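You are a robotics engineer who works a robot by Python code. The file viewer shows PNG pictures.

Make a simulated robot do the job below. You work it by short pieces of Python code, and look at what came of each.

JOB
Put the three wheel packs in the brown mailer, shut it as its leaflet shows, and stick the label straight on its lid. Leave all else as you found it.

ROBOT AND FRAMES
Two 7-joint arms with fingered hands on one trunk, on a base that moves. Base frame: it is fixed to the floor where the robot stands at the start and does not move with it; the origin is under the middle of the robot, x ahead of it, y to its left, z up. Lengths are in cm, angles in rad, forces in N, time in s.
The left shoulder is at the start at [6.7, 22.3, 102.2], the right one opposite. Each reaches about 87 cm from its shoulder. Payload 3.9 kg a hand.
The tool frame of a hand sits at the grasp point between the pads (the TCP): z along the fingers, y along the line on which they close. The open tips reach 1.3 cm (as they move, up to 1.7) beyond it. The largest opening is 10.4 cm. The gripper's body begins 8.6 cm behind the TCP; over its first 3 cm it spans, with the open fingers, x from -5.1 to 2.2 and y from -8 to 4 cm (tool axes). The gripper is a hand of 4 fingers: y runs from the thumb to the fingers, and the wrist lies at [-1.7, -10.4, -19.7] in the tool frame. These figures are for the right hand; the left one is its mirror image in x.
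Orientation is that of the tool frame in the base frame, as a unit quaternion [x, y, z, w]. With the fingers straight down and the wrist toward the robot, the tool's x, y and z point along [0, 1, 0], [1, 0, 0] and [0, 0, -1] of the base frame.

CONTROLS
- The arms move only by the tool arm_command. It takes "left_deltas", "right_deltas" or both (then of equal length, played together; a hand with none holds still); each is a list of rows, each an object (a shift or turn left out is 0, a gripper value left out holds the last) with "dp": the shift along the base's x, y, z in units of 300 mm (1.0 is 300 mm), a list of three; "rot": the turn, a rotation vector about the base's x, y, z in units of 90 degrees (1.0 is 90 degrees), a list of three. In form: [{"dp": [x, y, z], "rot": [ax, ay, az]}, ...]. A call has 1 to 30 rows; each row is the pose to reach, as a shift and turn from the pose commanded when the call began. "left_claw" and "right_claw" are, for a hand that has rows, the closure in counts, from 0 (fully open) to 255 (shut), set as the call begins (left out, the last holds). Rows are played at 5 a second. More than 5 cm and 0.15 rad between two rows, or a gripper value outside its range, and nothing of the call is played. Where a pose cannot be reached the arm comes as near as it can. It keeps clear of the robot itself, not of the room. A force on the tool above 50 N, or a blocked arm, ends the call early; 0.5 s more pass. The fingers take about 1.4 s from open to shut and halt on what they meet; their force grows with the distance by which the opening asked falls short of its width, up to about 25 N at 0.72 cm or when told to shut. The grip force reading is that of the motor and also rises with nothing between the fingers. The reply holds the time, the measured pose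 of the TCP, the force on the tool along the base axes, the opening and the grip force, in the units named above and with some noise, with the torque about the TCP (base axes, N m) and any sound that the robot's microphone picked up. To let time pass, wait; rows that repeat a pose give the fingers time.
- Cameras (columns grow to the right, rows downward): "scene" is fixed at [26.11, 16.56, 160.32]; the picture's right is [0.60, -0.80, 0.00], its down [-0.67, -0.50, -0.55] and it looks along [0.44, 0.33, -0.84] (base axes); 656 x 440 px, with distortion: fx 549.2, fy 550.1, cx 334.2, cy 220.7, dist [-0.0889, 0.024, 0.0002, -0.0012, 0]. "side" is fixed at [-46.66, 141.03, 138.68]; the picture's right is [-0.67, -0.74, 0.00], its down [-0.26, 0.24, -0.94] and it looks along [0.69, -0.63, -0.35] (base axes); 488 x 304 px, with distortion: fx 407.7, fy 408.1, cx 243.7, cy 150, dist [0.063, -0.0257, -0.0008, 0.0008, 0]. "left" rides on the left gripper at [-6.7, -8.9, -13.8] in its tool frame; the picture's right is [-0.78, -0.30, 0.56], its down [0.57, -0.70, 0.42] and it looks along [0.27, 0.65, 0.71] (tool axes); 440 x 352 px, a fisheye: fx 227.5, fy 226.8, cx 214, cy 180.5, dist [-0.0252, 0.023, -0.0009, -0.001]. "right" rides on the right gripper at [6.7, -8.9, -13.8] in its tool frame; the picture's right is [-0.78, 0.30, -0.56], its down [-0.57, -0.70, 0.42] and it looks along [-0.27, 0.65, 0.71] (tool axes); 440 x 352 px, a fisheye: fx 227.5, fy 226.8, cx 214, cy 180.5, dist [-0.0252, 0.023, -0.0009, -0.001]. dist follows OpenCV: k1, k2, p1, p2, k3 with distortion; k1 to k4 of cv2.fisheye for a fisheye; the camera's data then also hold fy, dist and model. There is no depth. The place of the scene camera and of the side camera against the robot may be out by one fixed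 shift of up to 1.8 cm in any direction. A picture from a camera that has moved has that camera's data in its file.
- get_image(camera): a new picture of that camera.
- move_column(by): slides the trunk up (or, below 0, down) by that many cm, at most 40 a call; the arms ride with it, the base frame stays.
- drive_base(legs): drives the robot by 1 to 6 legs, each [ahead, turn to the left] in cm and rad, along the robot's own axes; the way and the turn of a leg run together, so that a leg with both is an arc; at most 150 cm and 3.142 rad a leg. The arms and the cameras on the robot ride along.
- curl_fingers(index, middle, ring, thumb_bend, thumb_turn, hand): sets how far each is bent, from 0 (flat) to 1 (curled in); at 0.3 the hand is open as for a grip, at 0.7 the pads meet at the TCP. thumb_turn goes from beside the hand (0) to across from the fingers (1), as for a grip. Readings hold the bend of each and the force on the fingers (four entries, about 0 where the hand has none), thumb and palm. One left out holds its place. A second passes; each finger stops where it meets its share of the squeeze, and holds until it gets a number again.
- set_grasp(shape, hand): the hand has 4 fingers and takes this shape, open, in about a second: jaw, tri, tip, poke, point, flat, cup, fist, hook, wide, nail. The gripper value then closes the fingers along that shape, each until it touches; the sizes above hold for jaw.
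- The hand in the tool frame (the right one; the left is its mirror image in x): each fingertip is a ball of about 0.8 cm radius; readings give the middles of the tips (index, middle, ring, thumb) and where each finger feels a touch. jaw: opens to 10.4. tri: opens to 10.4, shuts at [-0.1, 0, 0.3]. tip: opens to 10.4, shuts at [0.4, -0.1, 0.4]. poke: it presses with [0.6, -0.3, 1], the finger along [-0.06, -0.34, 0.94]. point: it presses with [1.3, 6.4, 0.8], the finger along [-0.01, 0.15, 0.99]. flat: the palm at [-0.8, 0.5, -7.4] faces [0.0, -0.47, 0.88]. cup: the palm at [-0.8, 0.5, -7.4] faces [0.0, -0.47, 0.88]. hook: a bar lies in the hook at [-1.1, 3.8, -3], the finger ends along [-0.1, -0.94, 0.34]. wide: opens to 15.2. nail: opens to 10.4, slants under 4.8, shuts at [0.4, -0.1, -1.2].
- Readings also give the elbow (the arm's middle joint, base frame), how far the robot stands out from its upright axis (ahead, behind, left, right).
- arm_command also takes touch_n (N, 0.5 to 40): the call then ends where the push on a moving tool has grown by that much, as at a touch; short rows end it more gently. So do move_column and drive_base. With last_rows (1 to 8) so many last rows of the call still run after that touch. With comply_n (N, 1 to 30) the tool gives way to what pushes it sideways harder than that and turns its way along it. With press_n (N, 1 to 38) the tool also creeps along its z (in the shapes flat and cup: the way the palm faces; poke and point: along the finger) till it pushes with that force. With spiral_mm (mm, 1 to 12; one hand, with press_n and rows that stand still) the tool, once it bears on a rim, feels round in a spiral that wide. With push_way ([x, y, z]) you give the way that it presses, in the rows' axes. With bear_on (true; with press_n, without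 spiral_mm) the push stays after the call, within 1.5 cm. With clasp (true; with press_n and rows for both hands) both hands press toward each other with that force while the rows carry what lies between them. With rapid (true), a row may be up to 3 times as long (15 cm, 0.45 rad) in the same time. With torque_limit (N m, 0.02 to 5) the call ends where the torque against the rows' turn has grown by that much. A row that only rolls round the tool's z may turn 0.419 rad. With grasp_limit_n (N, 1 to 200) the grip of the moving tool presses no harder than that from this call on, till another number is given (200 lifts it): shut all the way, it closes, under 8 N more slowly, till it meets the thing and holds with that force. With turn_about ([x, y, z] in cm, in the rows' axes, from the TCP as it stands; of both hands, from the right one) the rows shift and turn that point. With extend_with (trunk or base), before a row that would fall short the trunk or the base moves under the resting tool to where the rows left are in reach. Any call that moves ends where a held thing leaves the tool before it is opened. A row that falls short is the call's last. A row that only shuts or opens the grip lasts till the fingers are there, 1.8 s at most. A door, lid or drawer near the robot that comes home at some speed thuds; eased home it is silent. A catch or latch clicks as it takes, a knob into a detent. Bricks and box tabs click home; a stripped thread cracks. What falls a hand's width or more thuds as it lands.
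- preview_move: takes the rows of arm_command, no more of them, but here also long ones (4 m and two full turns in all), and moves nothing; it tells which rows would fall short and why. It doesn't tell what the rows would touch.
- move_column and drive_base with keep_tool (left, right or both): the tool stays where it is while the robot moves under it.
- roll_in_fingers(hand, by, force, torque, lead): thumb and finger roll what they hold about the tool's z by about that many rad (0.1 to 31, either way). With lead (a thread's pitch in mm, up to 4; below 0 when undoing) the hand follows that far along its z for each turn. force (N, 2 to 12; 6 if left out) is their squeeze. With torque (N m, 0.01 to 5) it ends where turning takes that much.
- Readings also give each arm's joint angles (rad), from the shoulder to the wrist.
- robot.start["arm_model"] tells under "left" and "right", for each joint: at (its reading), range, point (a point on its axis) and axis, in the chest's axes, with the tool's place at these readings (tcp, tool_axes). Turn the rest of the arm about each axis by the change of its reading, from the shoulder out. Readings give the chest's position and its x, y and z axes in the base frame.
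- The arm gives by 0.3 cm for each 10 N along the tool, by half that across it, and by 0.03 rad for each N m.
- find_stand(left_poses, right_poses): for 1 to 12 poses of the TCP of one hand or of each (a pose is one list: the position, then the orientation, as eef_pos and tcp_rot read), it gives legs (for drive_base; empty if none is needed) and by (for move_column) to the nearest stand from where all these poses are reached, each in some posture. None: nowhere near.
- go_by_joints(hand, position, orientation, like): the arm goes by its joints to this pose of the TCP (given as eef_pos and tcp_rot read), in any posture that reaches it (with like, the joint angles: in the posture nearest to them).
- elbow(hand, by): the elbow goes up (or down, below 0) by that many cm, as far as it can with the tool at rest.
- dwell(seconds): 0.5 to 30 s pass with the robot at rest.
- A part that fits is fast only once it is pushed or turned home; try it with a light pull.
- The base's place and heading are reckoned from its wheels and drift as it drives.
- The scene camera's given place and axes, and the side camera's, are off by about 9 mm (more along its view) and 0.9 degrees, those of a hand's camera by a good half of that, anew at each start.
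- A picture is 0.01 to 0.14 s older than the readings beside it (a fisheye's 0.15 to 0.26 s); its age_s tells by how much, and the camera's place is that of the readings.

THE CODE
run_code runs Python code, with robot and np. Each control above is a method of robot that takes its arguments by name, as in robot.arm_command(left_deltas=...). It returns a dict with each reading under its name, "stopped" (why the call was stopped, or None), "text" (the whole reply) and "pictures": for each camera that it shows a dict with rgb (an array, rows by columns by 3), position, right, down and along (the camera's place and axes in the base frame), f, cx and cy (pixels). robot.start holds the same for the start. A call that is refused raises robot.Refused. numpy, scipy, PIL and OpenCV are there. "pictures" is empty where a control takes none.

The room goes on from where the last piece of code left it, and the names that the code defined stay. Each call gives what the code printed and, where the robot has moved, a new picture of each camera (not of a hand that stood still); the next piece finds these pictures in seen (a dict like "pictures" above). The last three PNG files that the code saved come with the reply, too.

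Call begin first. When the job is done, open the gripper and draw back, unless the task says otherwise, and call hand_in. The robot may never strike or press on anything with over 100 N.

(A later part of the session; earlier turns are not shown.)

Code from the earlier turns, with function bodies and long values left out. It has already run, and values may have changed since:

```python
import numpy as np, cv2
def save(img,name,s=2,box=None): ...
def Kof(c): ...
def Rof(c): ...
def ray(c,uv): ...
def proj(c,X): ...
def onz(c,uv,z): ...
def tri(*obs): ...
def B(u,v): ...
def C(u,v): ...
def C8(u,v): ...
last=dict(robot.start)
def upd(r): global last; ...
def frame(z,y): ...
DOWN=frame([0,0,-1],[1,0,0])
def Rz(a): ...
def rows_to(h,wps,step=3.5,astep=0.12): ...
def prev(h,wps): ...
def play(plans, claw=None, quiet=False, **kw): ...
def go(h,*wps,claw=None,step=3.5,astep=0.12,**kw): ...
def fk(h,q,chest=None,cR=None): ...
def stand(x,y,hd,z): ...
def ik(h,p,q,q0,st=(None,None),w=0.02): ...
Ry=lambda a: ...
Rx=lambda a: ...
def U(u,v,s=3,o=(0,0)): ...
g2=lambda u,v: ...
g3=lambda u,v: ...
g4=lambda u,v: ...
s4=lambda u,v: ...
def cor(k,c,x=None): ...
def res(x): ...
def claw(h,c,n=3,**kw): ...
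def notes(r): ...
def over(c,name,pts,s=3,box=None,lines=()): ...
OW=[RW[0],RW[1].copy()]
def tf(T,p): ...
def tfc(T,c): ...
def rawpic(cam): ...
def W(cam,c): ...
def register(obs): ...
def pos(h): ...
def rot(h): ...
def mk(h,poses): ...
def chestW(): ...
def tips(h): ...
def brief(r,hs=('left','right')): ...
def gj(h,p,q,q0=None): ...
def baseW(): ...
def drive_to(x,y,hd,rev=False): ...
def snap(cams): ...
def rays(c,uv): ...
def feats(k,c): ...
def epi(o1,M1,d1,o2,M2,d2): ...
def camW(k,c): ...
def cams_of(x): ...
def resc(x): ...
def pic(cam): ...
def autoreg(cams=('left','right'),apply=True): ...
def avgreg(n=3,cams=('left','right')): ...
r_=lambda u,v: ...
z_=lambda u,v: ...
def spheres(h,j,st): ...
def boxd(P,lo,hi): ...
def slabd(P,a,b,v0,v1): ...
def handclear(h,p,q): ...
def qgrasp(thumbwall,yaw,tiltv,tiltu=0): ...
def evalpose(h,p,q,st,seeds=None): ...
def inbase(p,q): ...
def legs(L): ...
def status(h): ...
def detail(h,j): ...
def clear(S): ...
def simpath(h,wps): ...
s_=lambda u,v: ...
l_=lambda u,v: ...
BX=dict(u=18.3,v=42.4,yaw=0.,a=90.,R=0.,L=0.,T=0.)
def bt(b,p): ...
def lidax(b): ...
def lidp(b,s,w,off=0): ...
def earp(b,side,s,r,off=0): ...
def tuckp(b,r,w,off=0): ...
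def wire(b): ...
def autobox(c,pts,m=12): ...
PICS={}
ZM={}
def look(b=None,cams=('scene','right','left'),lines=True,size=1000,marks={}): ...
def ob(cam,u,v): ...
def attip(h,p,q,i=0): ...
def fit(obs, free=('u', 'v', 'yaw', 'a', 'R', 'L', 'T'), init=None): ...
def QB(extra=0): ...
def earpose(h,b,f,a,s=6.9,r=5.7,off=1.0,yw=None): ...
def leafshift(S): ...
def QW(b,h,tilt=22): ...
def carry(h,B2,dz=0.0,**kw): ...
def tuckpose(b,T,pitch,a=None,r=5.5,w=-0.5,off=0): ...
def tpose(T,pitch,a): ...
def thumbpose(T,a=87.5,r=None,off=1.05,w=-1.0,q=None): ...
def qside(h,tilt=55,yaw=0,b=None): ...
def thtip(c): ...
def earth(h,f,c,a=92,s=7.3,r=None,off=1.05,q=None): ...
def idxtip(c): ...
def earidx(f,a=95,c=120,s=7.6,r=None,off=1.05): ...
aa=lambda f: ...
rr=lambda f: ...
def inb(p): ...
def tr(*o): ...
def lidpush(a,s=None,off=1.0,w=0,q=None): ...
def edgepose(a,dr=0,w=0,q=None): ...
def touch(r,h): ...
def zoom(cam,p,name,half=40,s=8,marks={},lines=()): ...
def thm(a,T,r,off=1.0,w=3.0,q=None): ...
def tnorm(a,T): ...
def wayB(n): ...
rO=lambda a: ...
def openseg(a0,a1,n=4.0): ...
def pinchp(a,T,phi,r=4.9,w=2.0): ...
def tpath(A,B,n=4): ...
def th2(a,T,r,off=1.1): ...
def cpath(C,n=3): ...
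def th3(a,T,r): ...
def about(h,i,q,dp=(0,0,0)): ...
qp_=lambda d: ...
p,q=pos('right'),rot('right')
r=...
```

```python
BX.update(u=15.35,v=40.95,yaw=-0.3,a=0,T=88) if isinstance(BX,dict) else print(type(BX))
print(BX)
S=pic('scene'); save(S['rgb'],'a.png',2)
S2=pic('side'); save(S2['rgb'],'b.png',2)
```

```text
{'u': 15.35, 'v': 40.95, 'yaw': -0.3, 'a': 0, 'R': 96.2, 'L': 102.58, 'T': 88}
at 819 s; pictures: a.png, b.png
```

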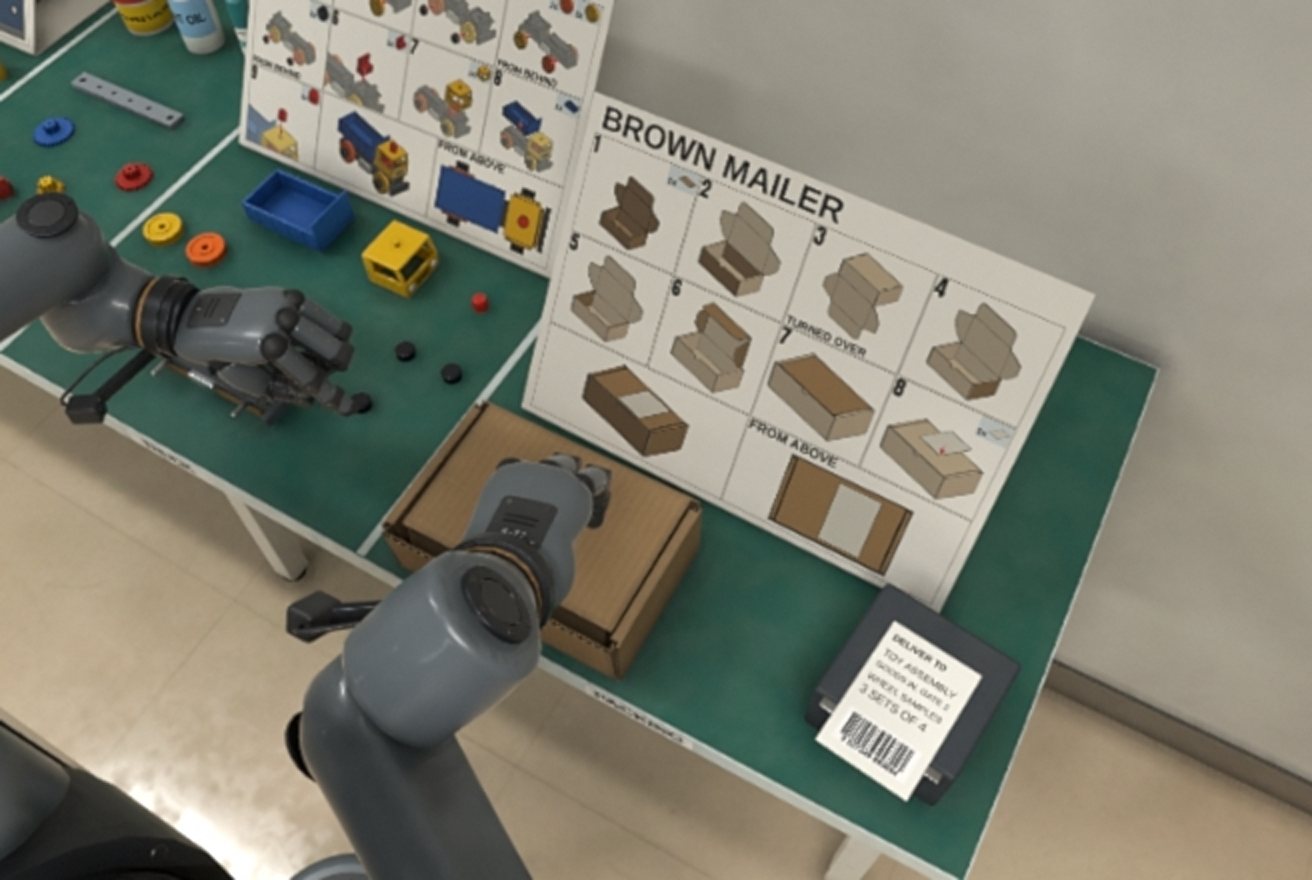

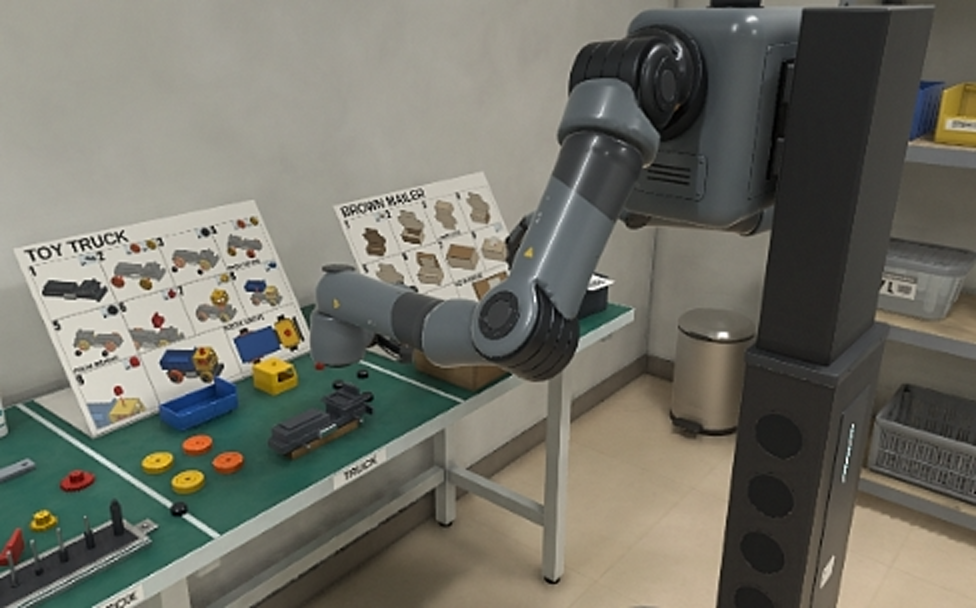

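```python
status('right');status('left')
r=go('right',((-6,28,95),Rz(15)*Ry(-20)*DOWN))
look(BX,lines=False)
```

```text
right j [-0.1   0.68 -0.94  2.37 -0.31 -1.18  0.89] elbow [-33.   4. 104.] {'wall': 49.7, 'leaf': 20.1, 'strut': 24.9, 'leaf2': 41.2, 'table': 18.7, 'lid': 10.5, 'printer': 20.8} chest z 128.03
left j [-0.11  0.65 -0.11  1.71  2.07 -1.09 -1.57] elbow [-31.  82. 105.] {'wall': 44.4, 'leaf': 15.7, 'strut': 23.7, 'leaf2': 30.0, 'table': 9.6, 'lid': 5.2, 'printer': 40.7} chest z 128.03
t 820.6 stopped=None
 right p[-3.32 31.02 94.21] z[ 0.27  0.07 -0.96] y[0.93 0.25 0.28] F[1.3 0.  0.6] w5.49 g0.1 ff[0.0, 0.0, 0.0, 0.1, 0.0, 0.0]
  !! right off by 4.12 cm 0.064 rad
at 821 s; pictures: scene, right, side, a.png, b.png, c.png
```

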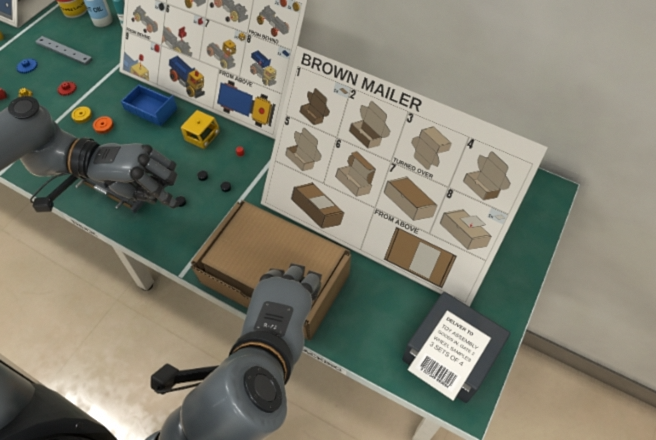

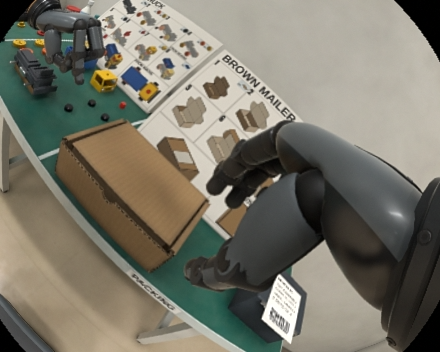

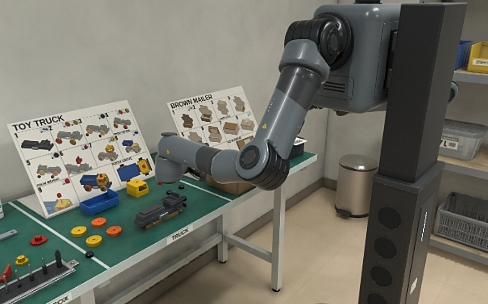

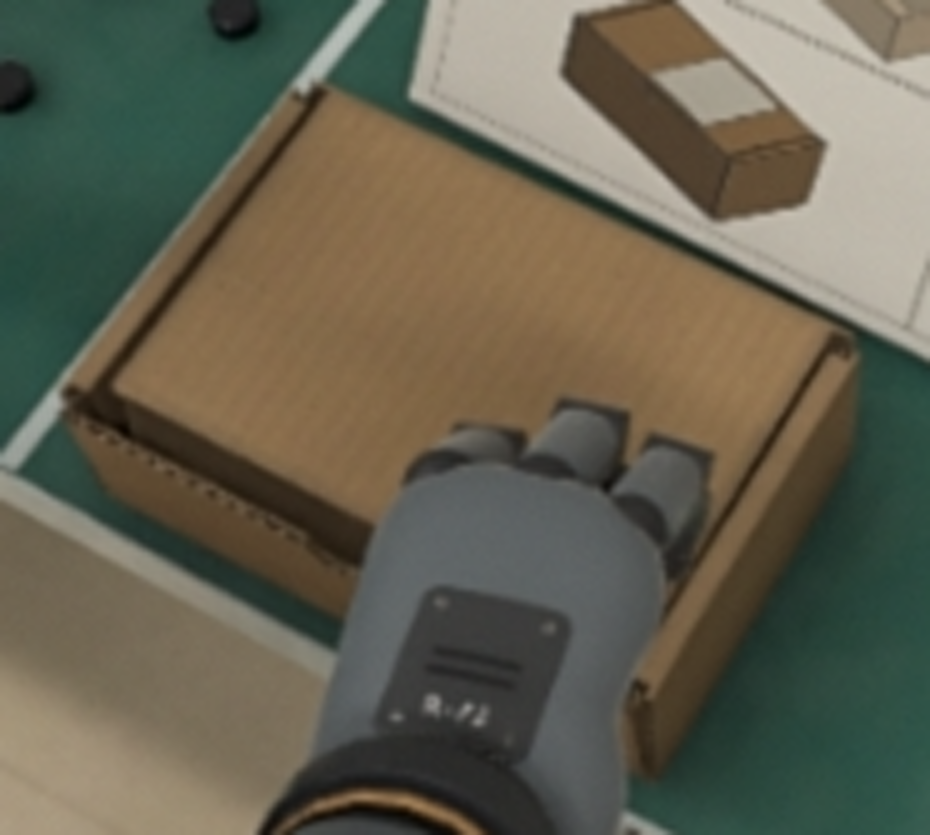

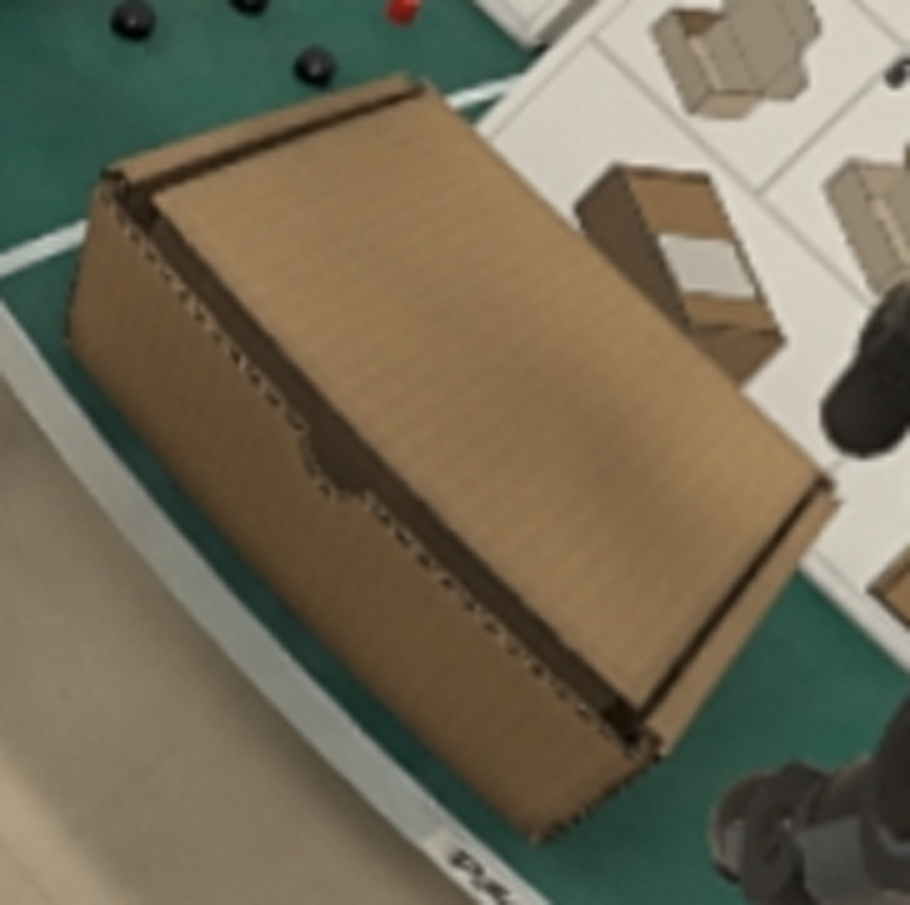

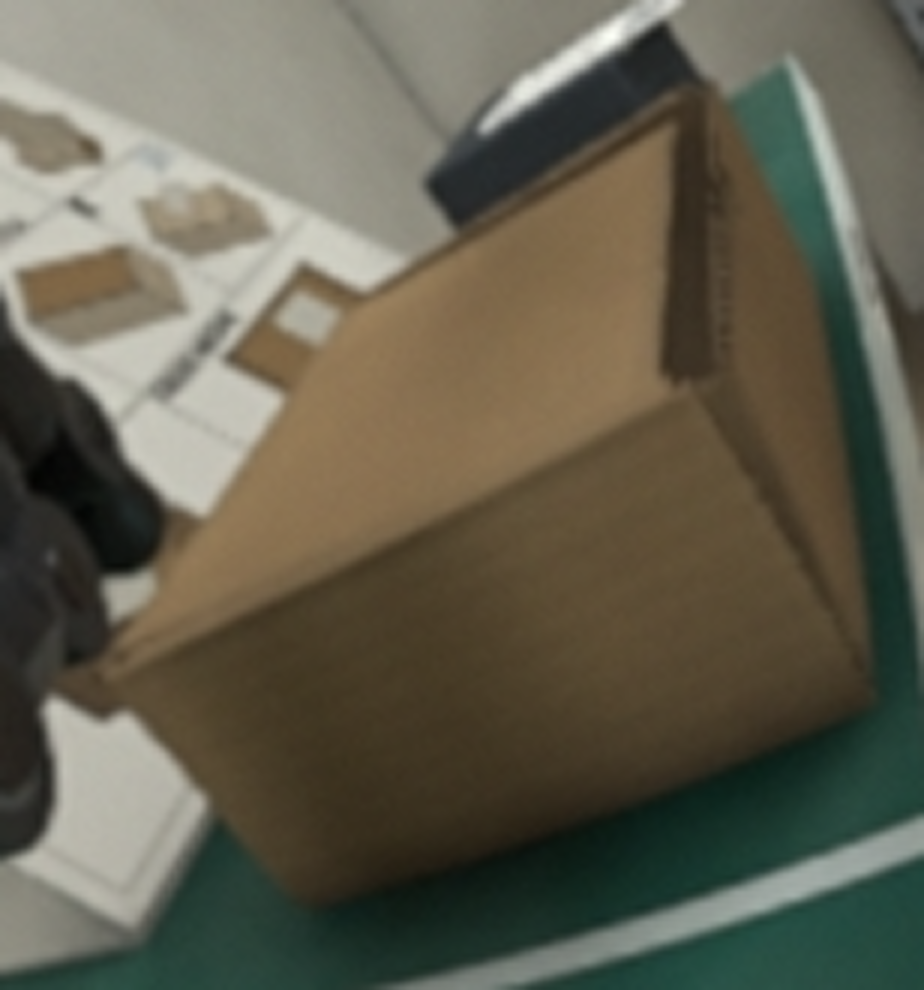

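```python
print(np.array(last['left_fingertips']))
qL=DOWN
pL,_=attip('left',(17.0,43.3,81.1),qL)
print(pL)
prev('left',[((9,56,92),None),((12,48,92),Rz(-15)*DOWN),(pL+[0,0,8],qL),(pL,qL)])
```

```text
[[-0.7  -0.04  0.25]
 [ 1.13 -0.49 -4.6 ]
 [ 2.96 -0.78 -5.39]
 [-0.8  -0.43 -3.96]]
[17.04 44.   81.35]
every row is in reach
left fingertips at the last pose, as now bent (base frame): [[62.1, 51.0, 81.1], [61.5, 52.8, 86.0], [60.9, 54.6, 86.8], [61.7, 51.0, 85.4]]
at 821 s; pictures: scene, side
```

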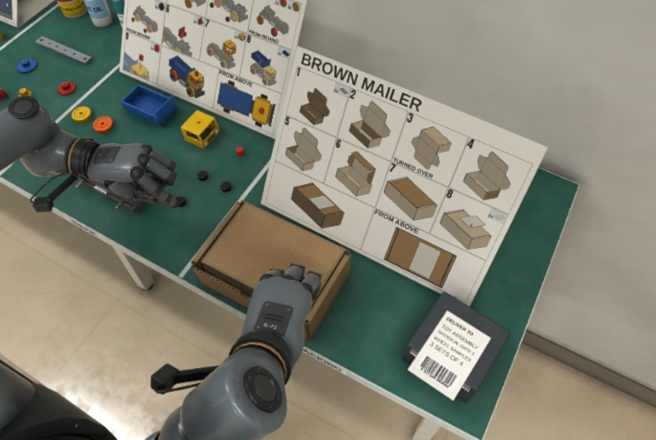

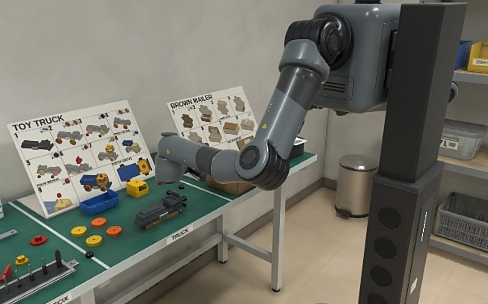

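```python
simpath('left',[((9,56,92),None),((12,48,92),Rz(-15)*DOWN),(pL+[0,0,6],qL)])
r=go('left',((9,56,92),None),((12,48,92),Rz(-15)*DOWN),(pL+[0,0,6],qL))
status('left');print(tips('left'))
r=robot.set_grasp(shape='poke',hand='right');upd(r);print(np.array(last['right_fingertips']))
```

```text
[ 8.4 57.5 89.6] e0.0 [-0.1   0.66 -0.13  1.78  2.05 -1.04 -1.5 ] [-31.  83. 105.] {'wall': 43.8, 'leaf': 15.6, 'strut': 22.1}
[ 9. 56. 92.] e0.0 [-0.09  0.68 -0.14  1.85  2.03 -0.99 -1.42] [-30.  83. 105.] {'wall': 43.2, 'leaf': 15.8, 'strut': 20.7}
[ 9.4 54.9 92. ] e0.0 [-0.12  0.74 -0.22  2.    1.82 -0.76 -1.15] [-31.  84. 106.] {'wall': 42.3, 'leaf': 14.5, 'strut': 19.4}
[ 9.9 53.7 92. ] e0.0 [-0.15  0.7  -0.29  2.12  1.38 -0.67 -0.74] [-32.  83. 105.] {'wall': 41.4, 'leaf': 13.4, 'strut': 18.0}
[10.3 52.6 92. ] e0.0 [-0.17  0.54 -0.33  2.17  0.91 -0.77 -0.39] [-33.  79. 103.] {'wall': 40.6, 'leaf': 12.3, 'strut': 16.8}
[10.7 51.4 92. ] e0.0 [-0.16  0.39 -0.38  2.18  0.55 -0.91 -0.15] [-33.  75. 101.] {'wall': 39.8, 'leaf': 11.4, 'strut': 15.8}
[11.1 50.3 92. ] e0.0 [-0.11  0.27 -0.45  2.16  0.26 -1.06  0.04] [-31.  72. 100.] {'wall': 39.1, 'leaf': 10.5, 'strut': 14.8}
[11.6 49.1 92. ] e0.0 [-0.04  0.17 -0.51  2.1   0.04 -1.22  0.21] [-29.  69.  99.] {'wall': 38.5, 'leaf': 9.8, 'strut': 13.9}
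[12. 48. 92.] e0.0 [ 0.04  0.09 -0.56  2.   -0.12 -1.38  0.35] [-27.  66.  99.] {'wall': 38.0, 'leaf': 9.2, 'strut': 13.0}
[14.5 46.  89.7] e0.0 [ 0.1   0.02 -0.58  1.82 -0.24 -1.33  0.5 ] [-25.  64. 100.] {'wall': 35.8, 'leaf': 6.1, 'strut': 10.7}
[17.  44.  87.4] e0.0 [ 0.18 -0.05 -0.58  1.62 -0.34 -1.28  0.68] [-23.  62. 100.] {'wall': 33.7, 'leaf': 3.1, 'strut': 8.7}
t 824.4 stopped=None
 left p[17.15 44.23 87.28] z[ 0.  0. -1.] y[ 1. -0.  0.] F[-0.9 -0.6 -0.7] w0.00 g0.1 ff[0.1, 0.0, 0.0, 0.0, 0.1, 0.0]
left j [ 0.33  0.21 -0.78  1.67 -0.13 -1.33  0.93] elbow [-19.  68. 102.] {'wall': 33.4, 'leaf': 2.9, 'strut': 8.5, 'leaf2': 20.9, 'table': 13.7, 'lid': -3.0, 'printer': 25.3} chest z 127.95
[[17.11 43.53 87.03]
 [16.66 45.37 91.88]
 [16.38 47.2  92.67]
 [16.72 43.43 91.24]]
[[ 0.6  -0.75  0.  ]
 [-1.1  -0.35 -4.12]
 [-3.01 -0.7  -4.79]
 [ 1.8   0.4  -3.27]]
at 826 s; pictures: scene, right, left, side
```

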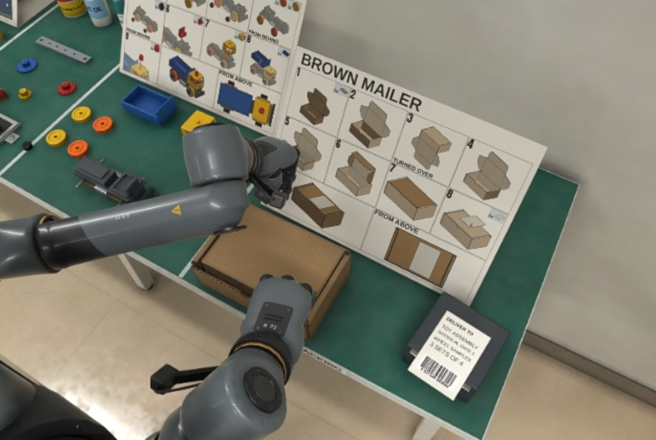

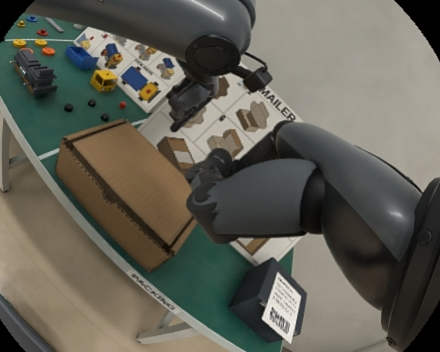

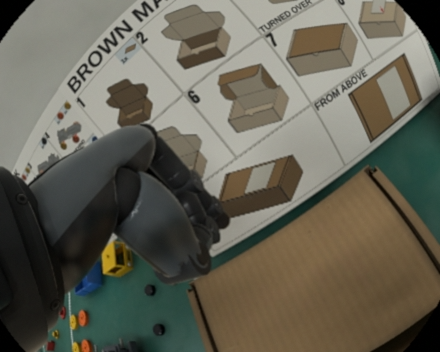

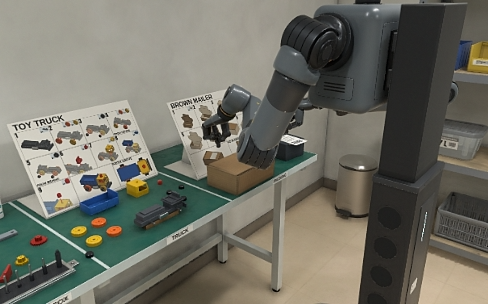

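```python
pL,_=attip('left',(16.9,43.3,83.6),qL)
r=go('left',(pL,qL))
pL,_=attip('left',(16.9,43.3,81.2),qL)
r=go('left',(pL,qL),touch_n=2,step=0.8)
print(tips('left')[0],touch(r,'left'))
qR=Rz(10)*Ry(-38)*DOWN
pR,_=attip('right',(-1.2,43.3,81.1),qR)
print(pR)
prev('right',[((-3,33,91),Rz(12)*Ry(-28)*DOWN),(pR+[-1,-2,4],qR),(pR,qR)])
```

```text
t 826.7 stopped=None
 left p[16.85 43.81 83.84] z[-0. -0. -1.] y[ 1.  0. -0.] F[ 0.4  0.9 -0.3] w0.00 g0.2 ff[0.0, 0.1, 0.1, 0.1, 0.0, 0.0]
t 828.2 stopped=None
 left p[16.94 43.95 81.59] z[-0. -0. -1.] y[ 1.  0. -0.] F[ 0.2 -0.6  0.1] w0.00 g0.1 ff[0.1, 0.0, 0.0, 0.0, 0.0, 0.0]
['left_finger forces: [0.1, 0.0, 0.0, 0.0, 0.0, 0.0]', 'left_fingertips: [[-0.7, -0.04, 0.25], [1.13, -0.49, -4.6], [2.96, -0.78, -5.39], [-0.8, -0.43, -3.96]]']
[16.91 43.25 81.34] None
[-0.3  42.84 81.65]
every row is in reach
right fingertips at the last pose, as now bent (base frame): [[43.8, 48.7, 81.2], [42.2, 46.4, 85.2], [42.0, 44.4, 85.6], [42.3, 49.4, 84.5]]
at 828 s; pictures: scene, left, side
```

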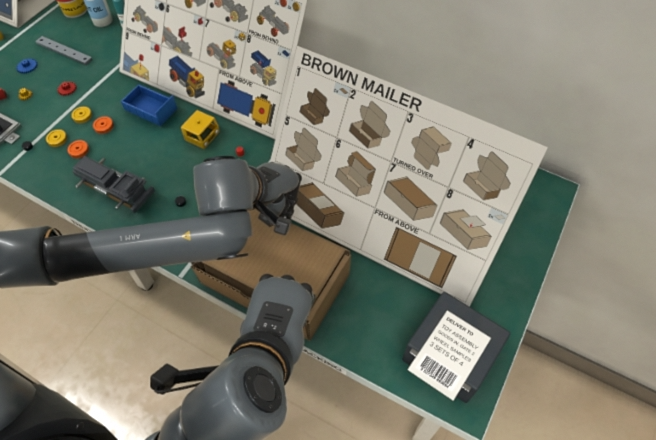

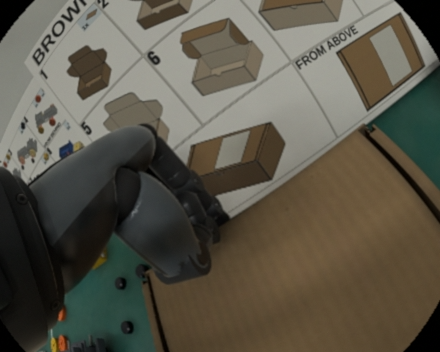

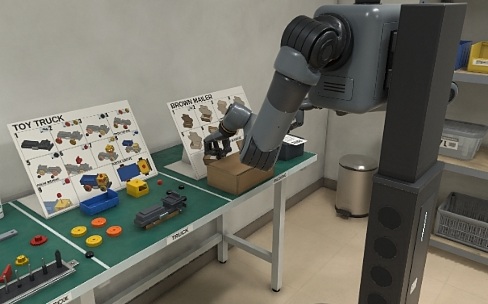

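```python
r=go('right',((-3,33,91),Rz(12)*Ry(-28)*DOWN),(pR+[-1,-2,4],qR),(pR,qR))
r=go('right',(pR,qR))
print(tips('right')[0],tips('left')[0]);status('right')
look(BX,lines=False)
```

```text
t 830.1 stopped=None
 right p[-0.41 42.94 81.67] z[ 0.61  0.11 -0.79] y[0.78 0.13 0.62] F[ 0.3 -0.4  0.7] w0.01 g0.2 ff[0.1, 0.0, 0.0, 0.0, 0.1, 0.0]
t 831.5 stopped=None
 right p[-0.34 42.74 81.6 ] z[ 0.61  0.11 -0.79] y[0.78 0.14 0.62] F[-1.2 -0.6 -0.1] w0.01 g0.0 ff[0.0, 0.1, 0.0, 0.1, 0.0, 0.1]
[-1.24 43.2  81.05] [16.92 43.25 81.33]
right j [-0.43  0.32 -0.82  1.68 -1.83 -0.56  1.94] elbow [-43.  14. 102.] {'wall': 53.7, 'leaf': 18.7, 'strut': 29.1, 'leaf2': 38.4, 'table': 6.8, 'lid': 14.5, 'printer': 21.8} chest z 127.99
at 832 s; pictures: scene, right, side, a.png, b.png, c.png
```

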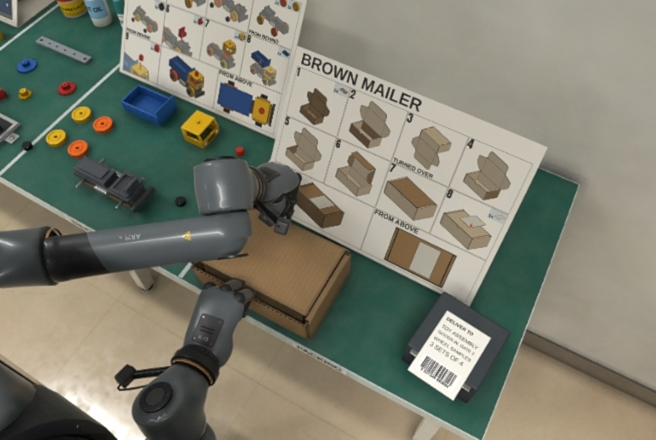

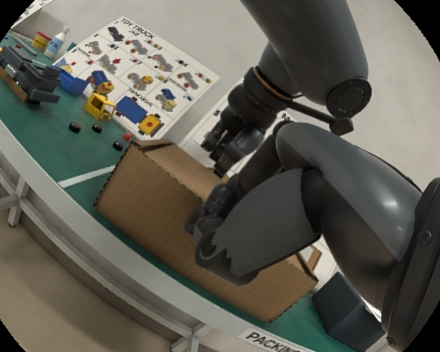

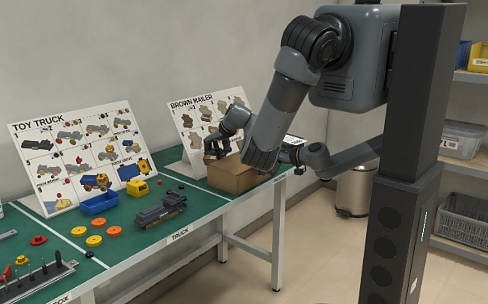

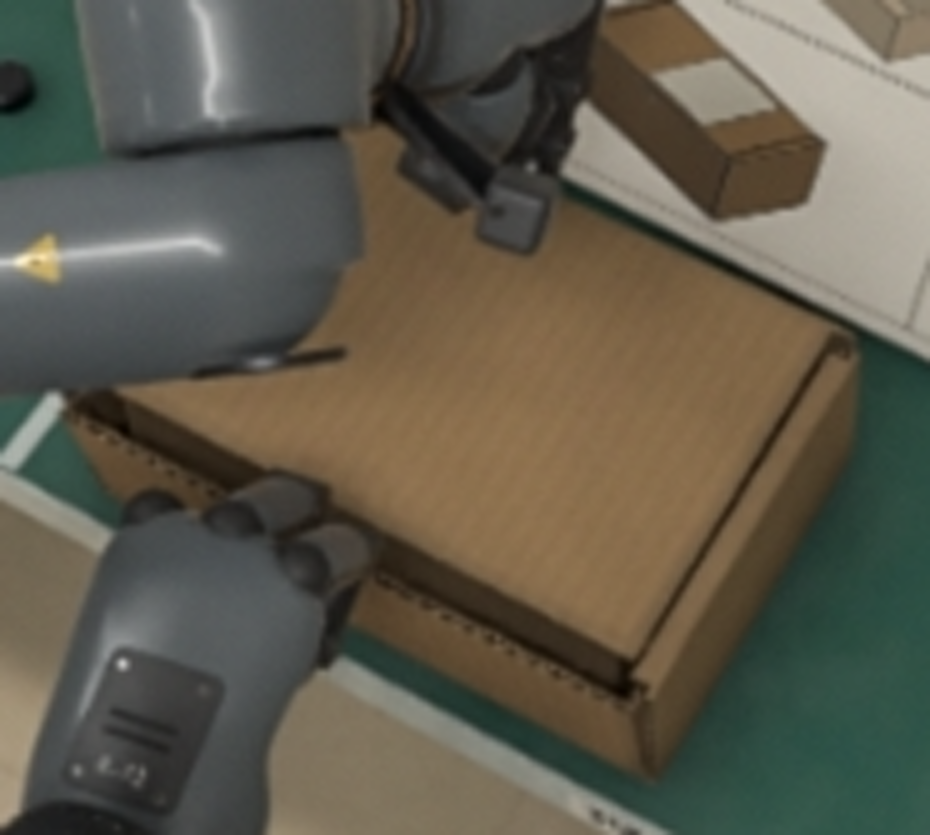

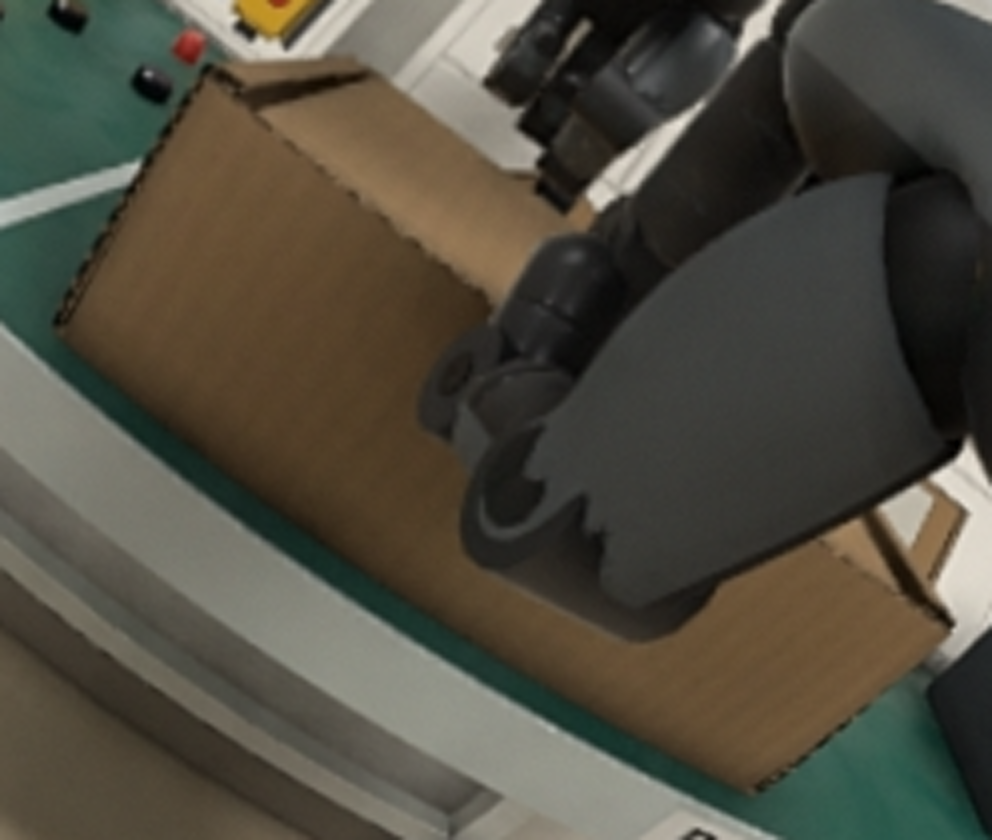

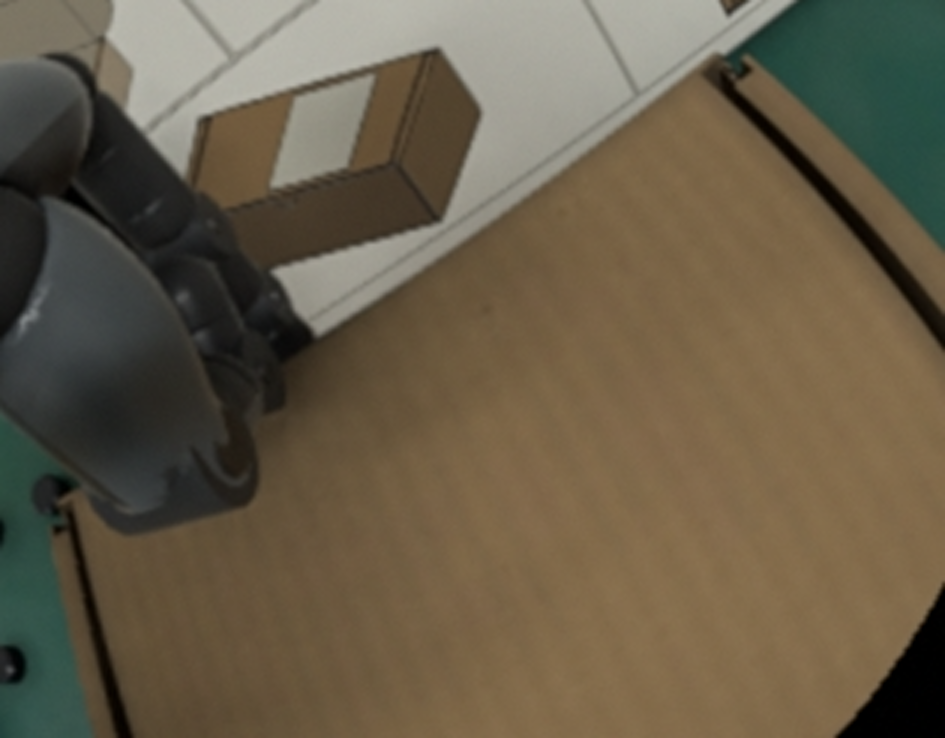

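```python
def FW(h): return Rz(OW[0]).apply(last[h+'_wrist_force']).round(1)
def st(tag=''):
    print(tag,'R',tips('right')[0],FW('right'),last['right_finger forces'],'| L',tips('left')[0],FW('left'),last['left_finger forces'],'d %.2f'%(tips('left')[0][0]-tips('right')[0][0]))
for uu in [0.0,0.5,0.9,1.2,1.5,1.8]:
    p,_=attip('right',(uu,43.25,81.2),qR)
    r=play({'right':[(p,qR)]*3},quiet=True); st(uu)
    if r['stopped'] or abs(FW('right')[0])>6: print(r['stopped']);break
look(BX,lines=False)
```

```text
0.0 R [ 0.09 43.27 81.34] [-0.4  0.3  0.3] [0.1, 0.0, 0.0, 0.0, 0.0, 0.0] | L [16.92 43.26 81.32] [-0.6  0.3 -0.3] [0.1, 0.1, 0.0, 0.0, 0.0, 0.0] d 16.82
0.5 R [ 0.32 43.23 81.3 ] [ 0.2  0.4 -0.3] [0.0, 0.1, 0.0, 0.0, 0.1, 0.1] | L [16.92 43.25 81.33] [-0.4 -0.2  0.7] [0.0, 0.0, 0.0, 0.0, 0.0, 0.0] d 16.60
0.9 R [ 0.75 43.21 81.  ] [-0.9  0.4 -0.9] [1.1, 0.0, 0.0, 0.0, 0.0, 0.0] | L [16.95 43.29 81.29] [0.2 0.4 0.4] [0.5, 0.0, 0.0, 0.0, 0.0, 0.0] d 16.20
1.2 R [ 1.36 43.39 81.34] [-4.6  0.4 -1.1] [4.3, 0.1, 0.1, 0.0, 0.0, 0.0] | L [17.32 43.17 81.19] [3.4 0.4 0.1] [4.0, 0.0, 0.0, 0.0, 0.0, 0.1] d 15.95
1.5 R [ 1.63 43.22 81.19] [-6.1 -0.3 -0.3] [6.1, 0.0, 0.0, 0.0, 0.0, 0.0] | L [17.2  43.19 81.22] [4.8 0.1 0.4] [5.5, 0.0, 0.0, 0.0, 0.0, 0.0] d 15.57
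None
at 838 s; pictures: scene, right, left, side, a.png, b.png, c.png
```

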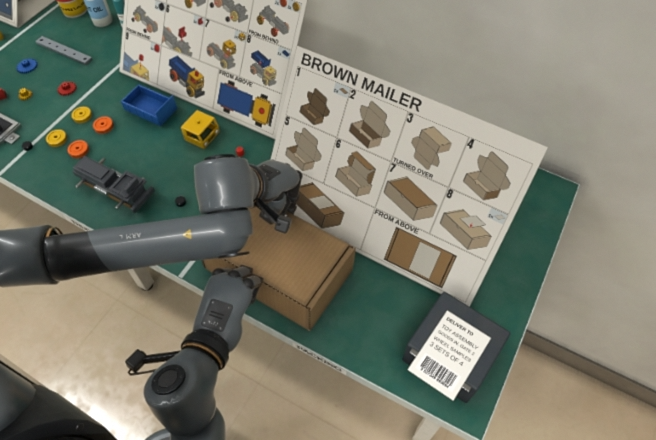

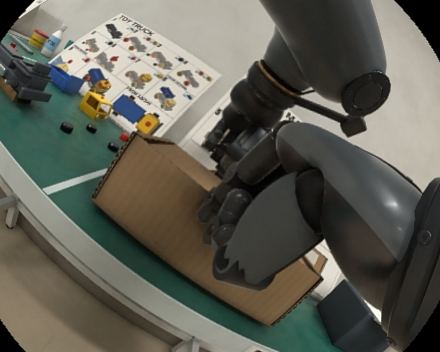

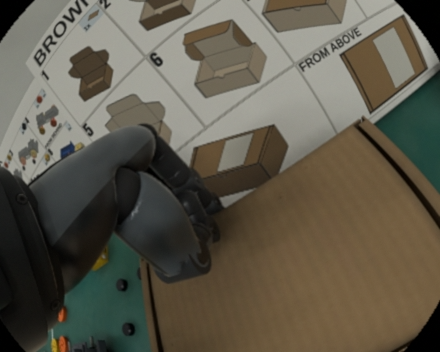

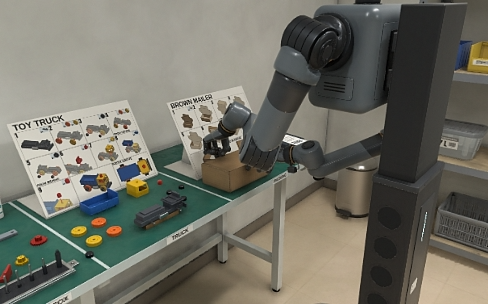

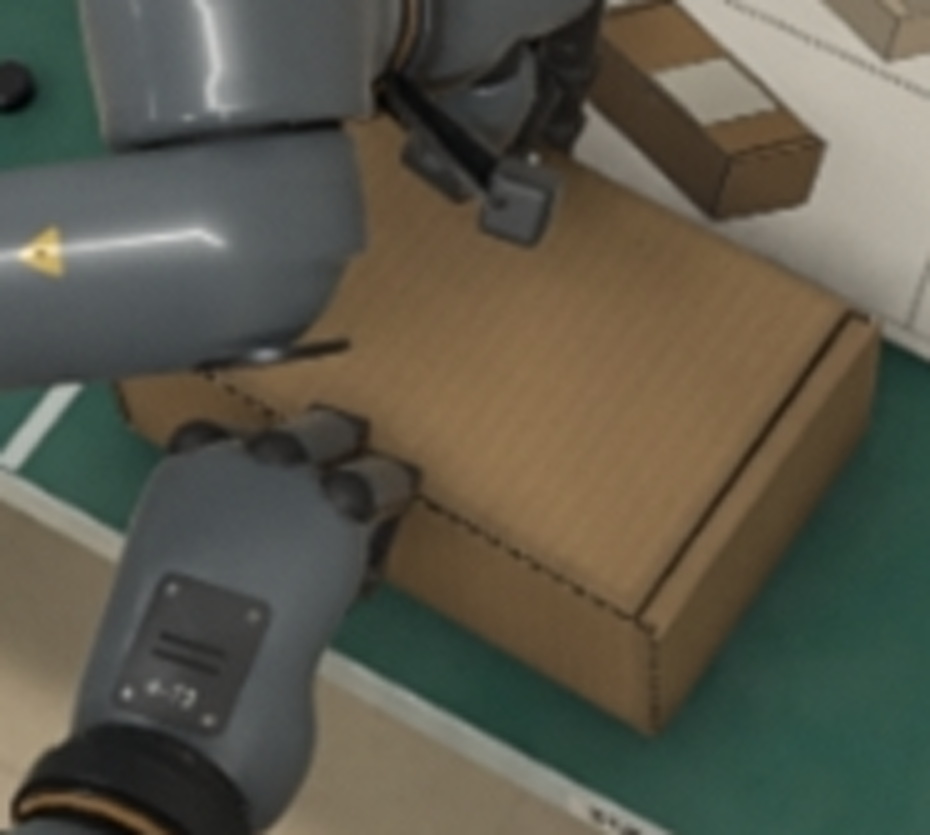

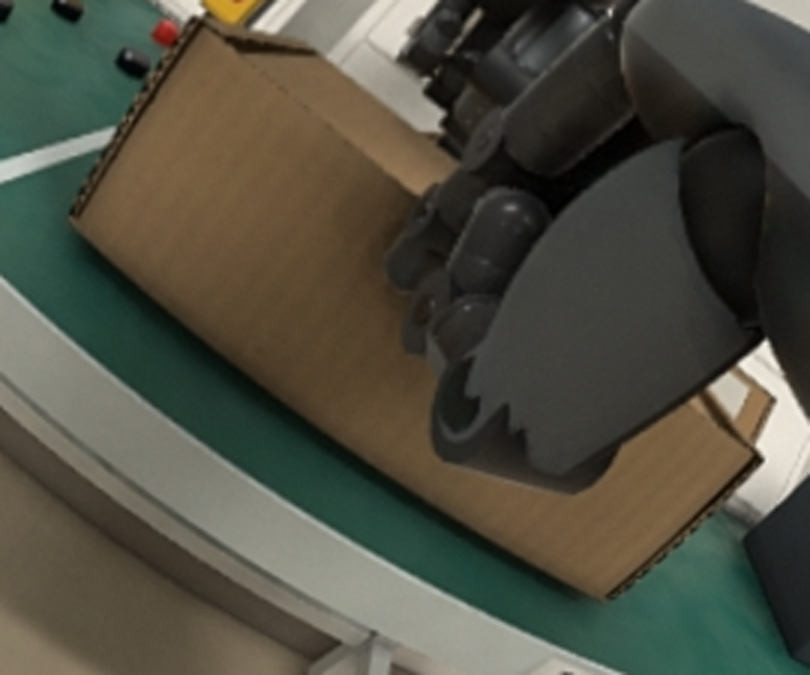

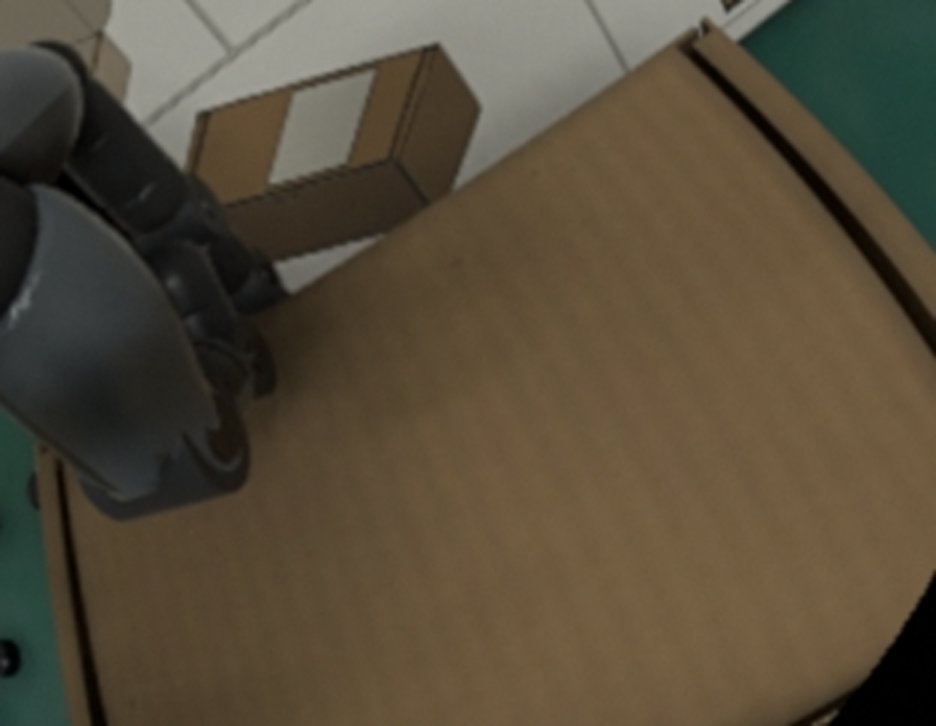

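```python
r=upd(robot.dwell(seconds=1.0));st()
for uu in [1.2,0.8,0.2,-1.2]:
    p,_=attip('right',(uu,43.25,81.1),qR)
    r=play({'right':[(p,qR)]*3},quiet=True); st(uu)
r=go('right',(pos('right')+[-1.5,-6,6],Rz(12)*Ry(-30)*DOWN))
r=upd(robot.dwell(seconds=2.0))
look(BX,lines=False)
```

```text
R [ 2.52 43.5  81.47] [-7.1  0.  -1.1] [6.7, 0.1, 0.0, 0.0, 0.0, 0.1] | L [17.51 43.33 81.22] [8.1 0.1 0.1] [7.0, 0.0, 0.0, 0.1, 0.0, 0.0] d 14.99
1.2 R [ 1.36 43.16 81.14] [-0.3  0.   0.4] [0.0, 0.0, 0.1, 0.0, 0.0, 0.0] | L [16.87 43.19 81.18] [ 0.3  0.4 -0.8] [0.5, 0.0, 0.0, 0.1, 0.0, 0.0] d 15.51
0.8 R [ 0.56 43.43 81.1 ] [-0.5  0.2  0.4] [0.0, 0.1, 0.1, 0.1, 0.0, 0.1] | L [16.89 43.21 81.18] [-0.2  0.3 -1. ] [0.1, 0.1, 0.1, 0.0, 0.1, 0.0] d 16.33
0.2 R [ 0.28 43.15 81.03] [-0.7 -0.3 -0.4] [0.0, 0.1, 0.1, 0.1, 0.0, 0.0] | L [16.88 43.2  81.18] [-0.1  0.1 -0.3] [0.0, 0.0, 0.0, 0.0, 0.0, 0.1] d 16.59
-1.2 R [-1.16 43.02 81.24] [ 0.1 -0.4  0.2] [0.0, 0.1, 0.0, 0.0, 0.0, 0.0] | L [16.9  43.2  81.17] [-0.7 -0.  -0.3] [0.0, 0.1, 0.1, 0.0, 0.0, 0.0] d 18.06
t 843.1 stopped=None
 right p[-2.81 36.51 87.58] z[ 0.49  0.11 -0.86] y[0.85 0.18 0.5 ] F[-0.5 -0.3  1.5] w0.01 g0.1 ff[0.0, 0.0, 0.1, 0.0, 0.0, 0.0]
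at 845 s; pictures: scene, right, left, side, a.png, b.png, c.png
```

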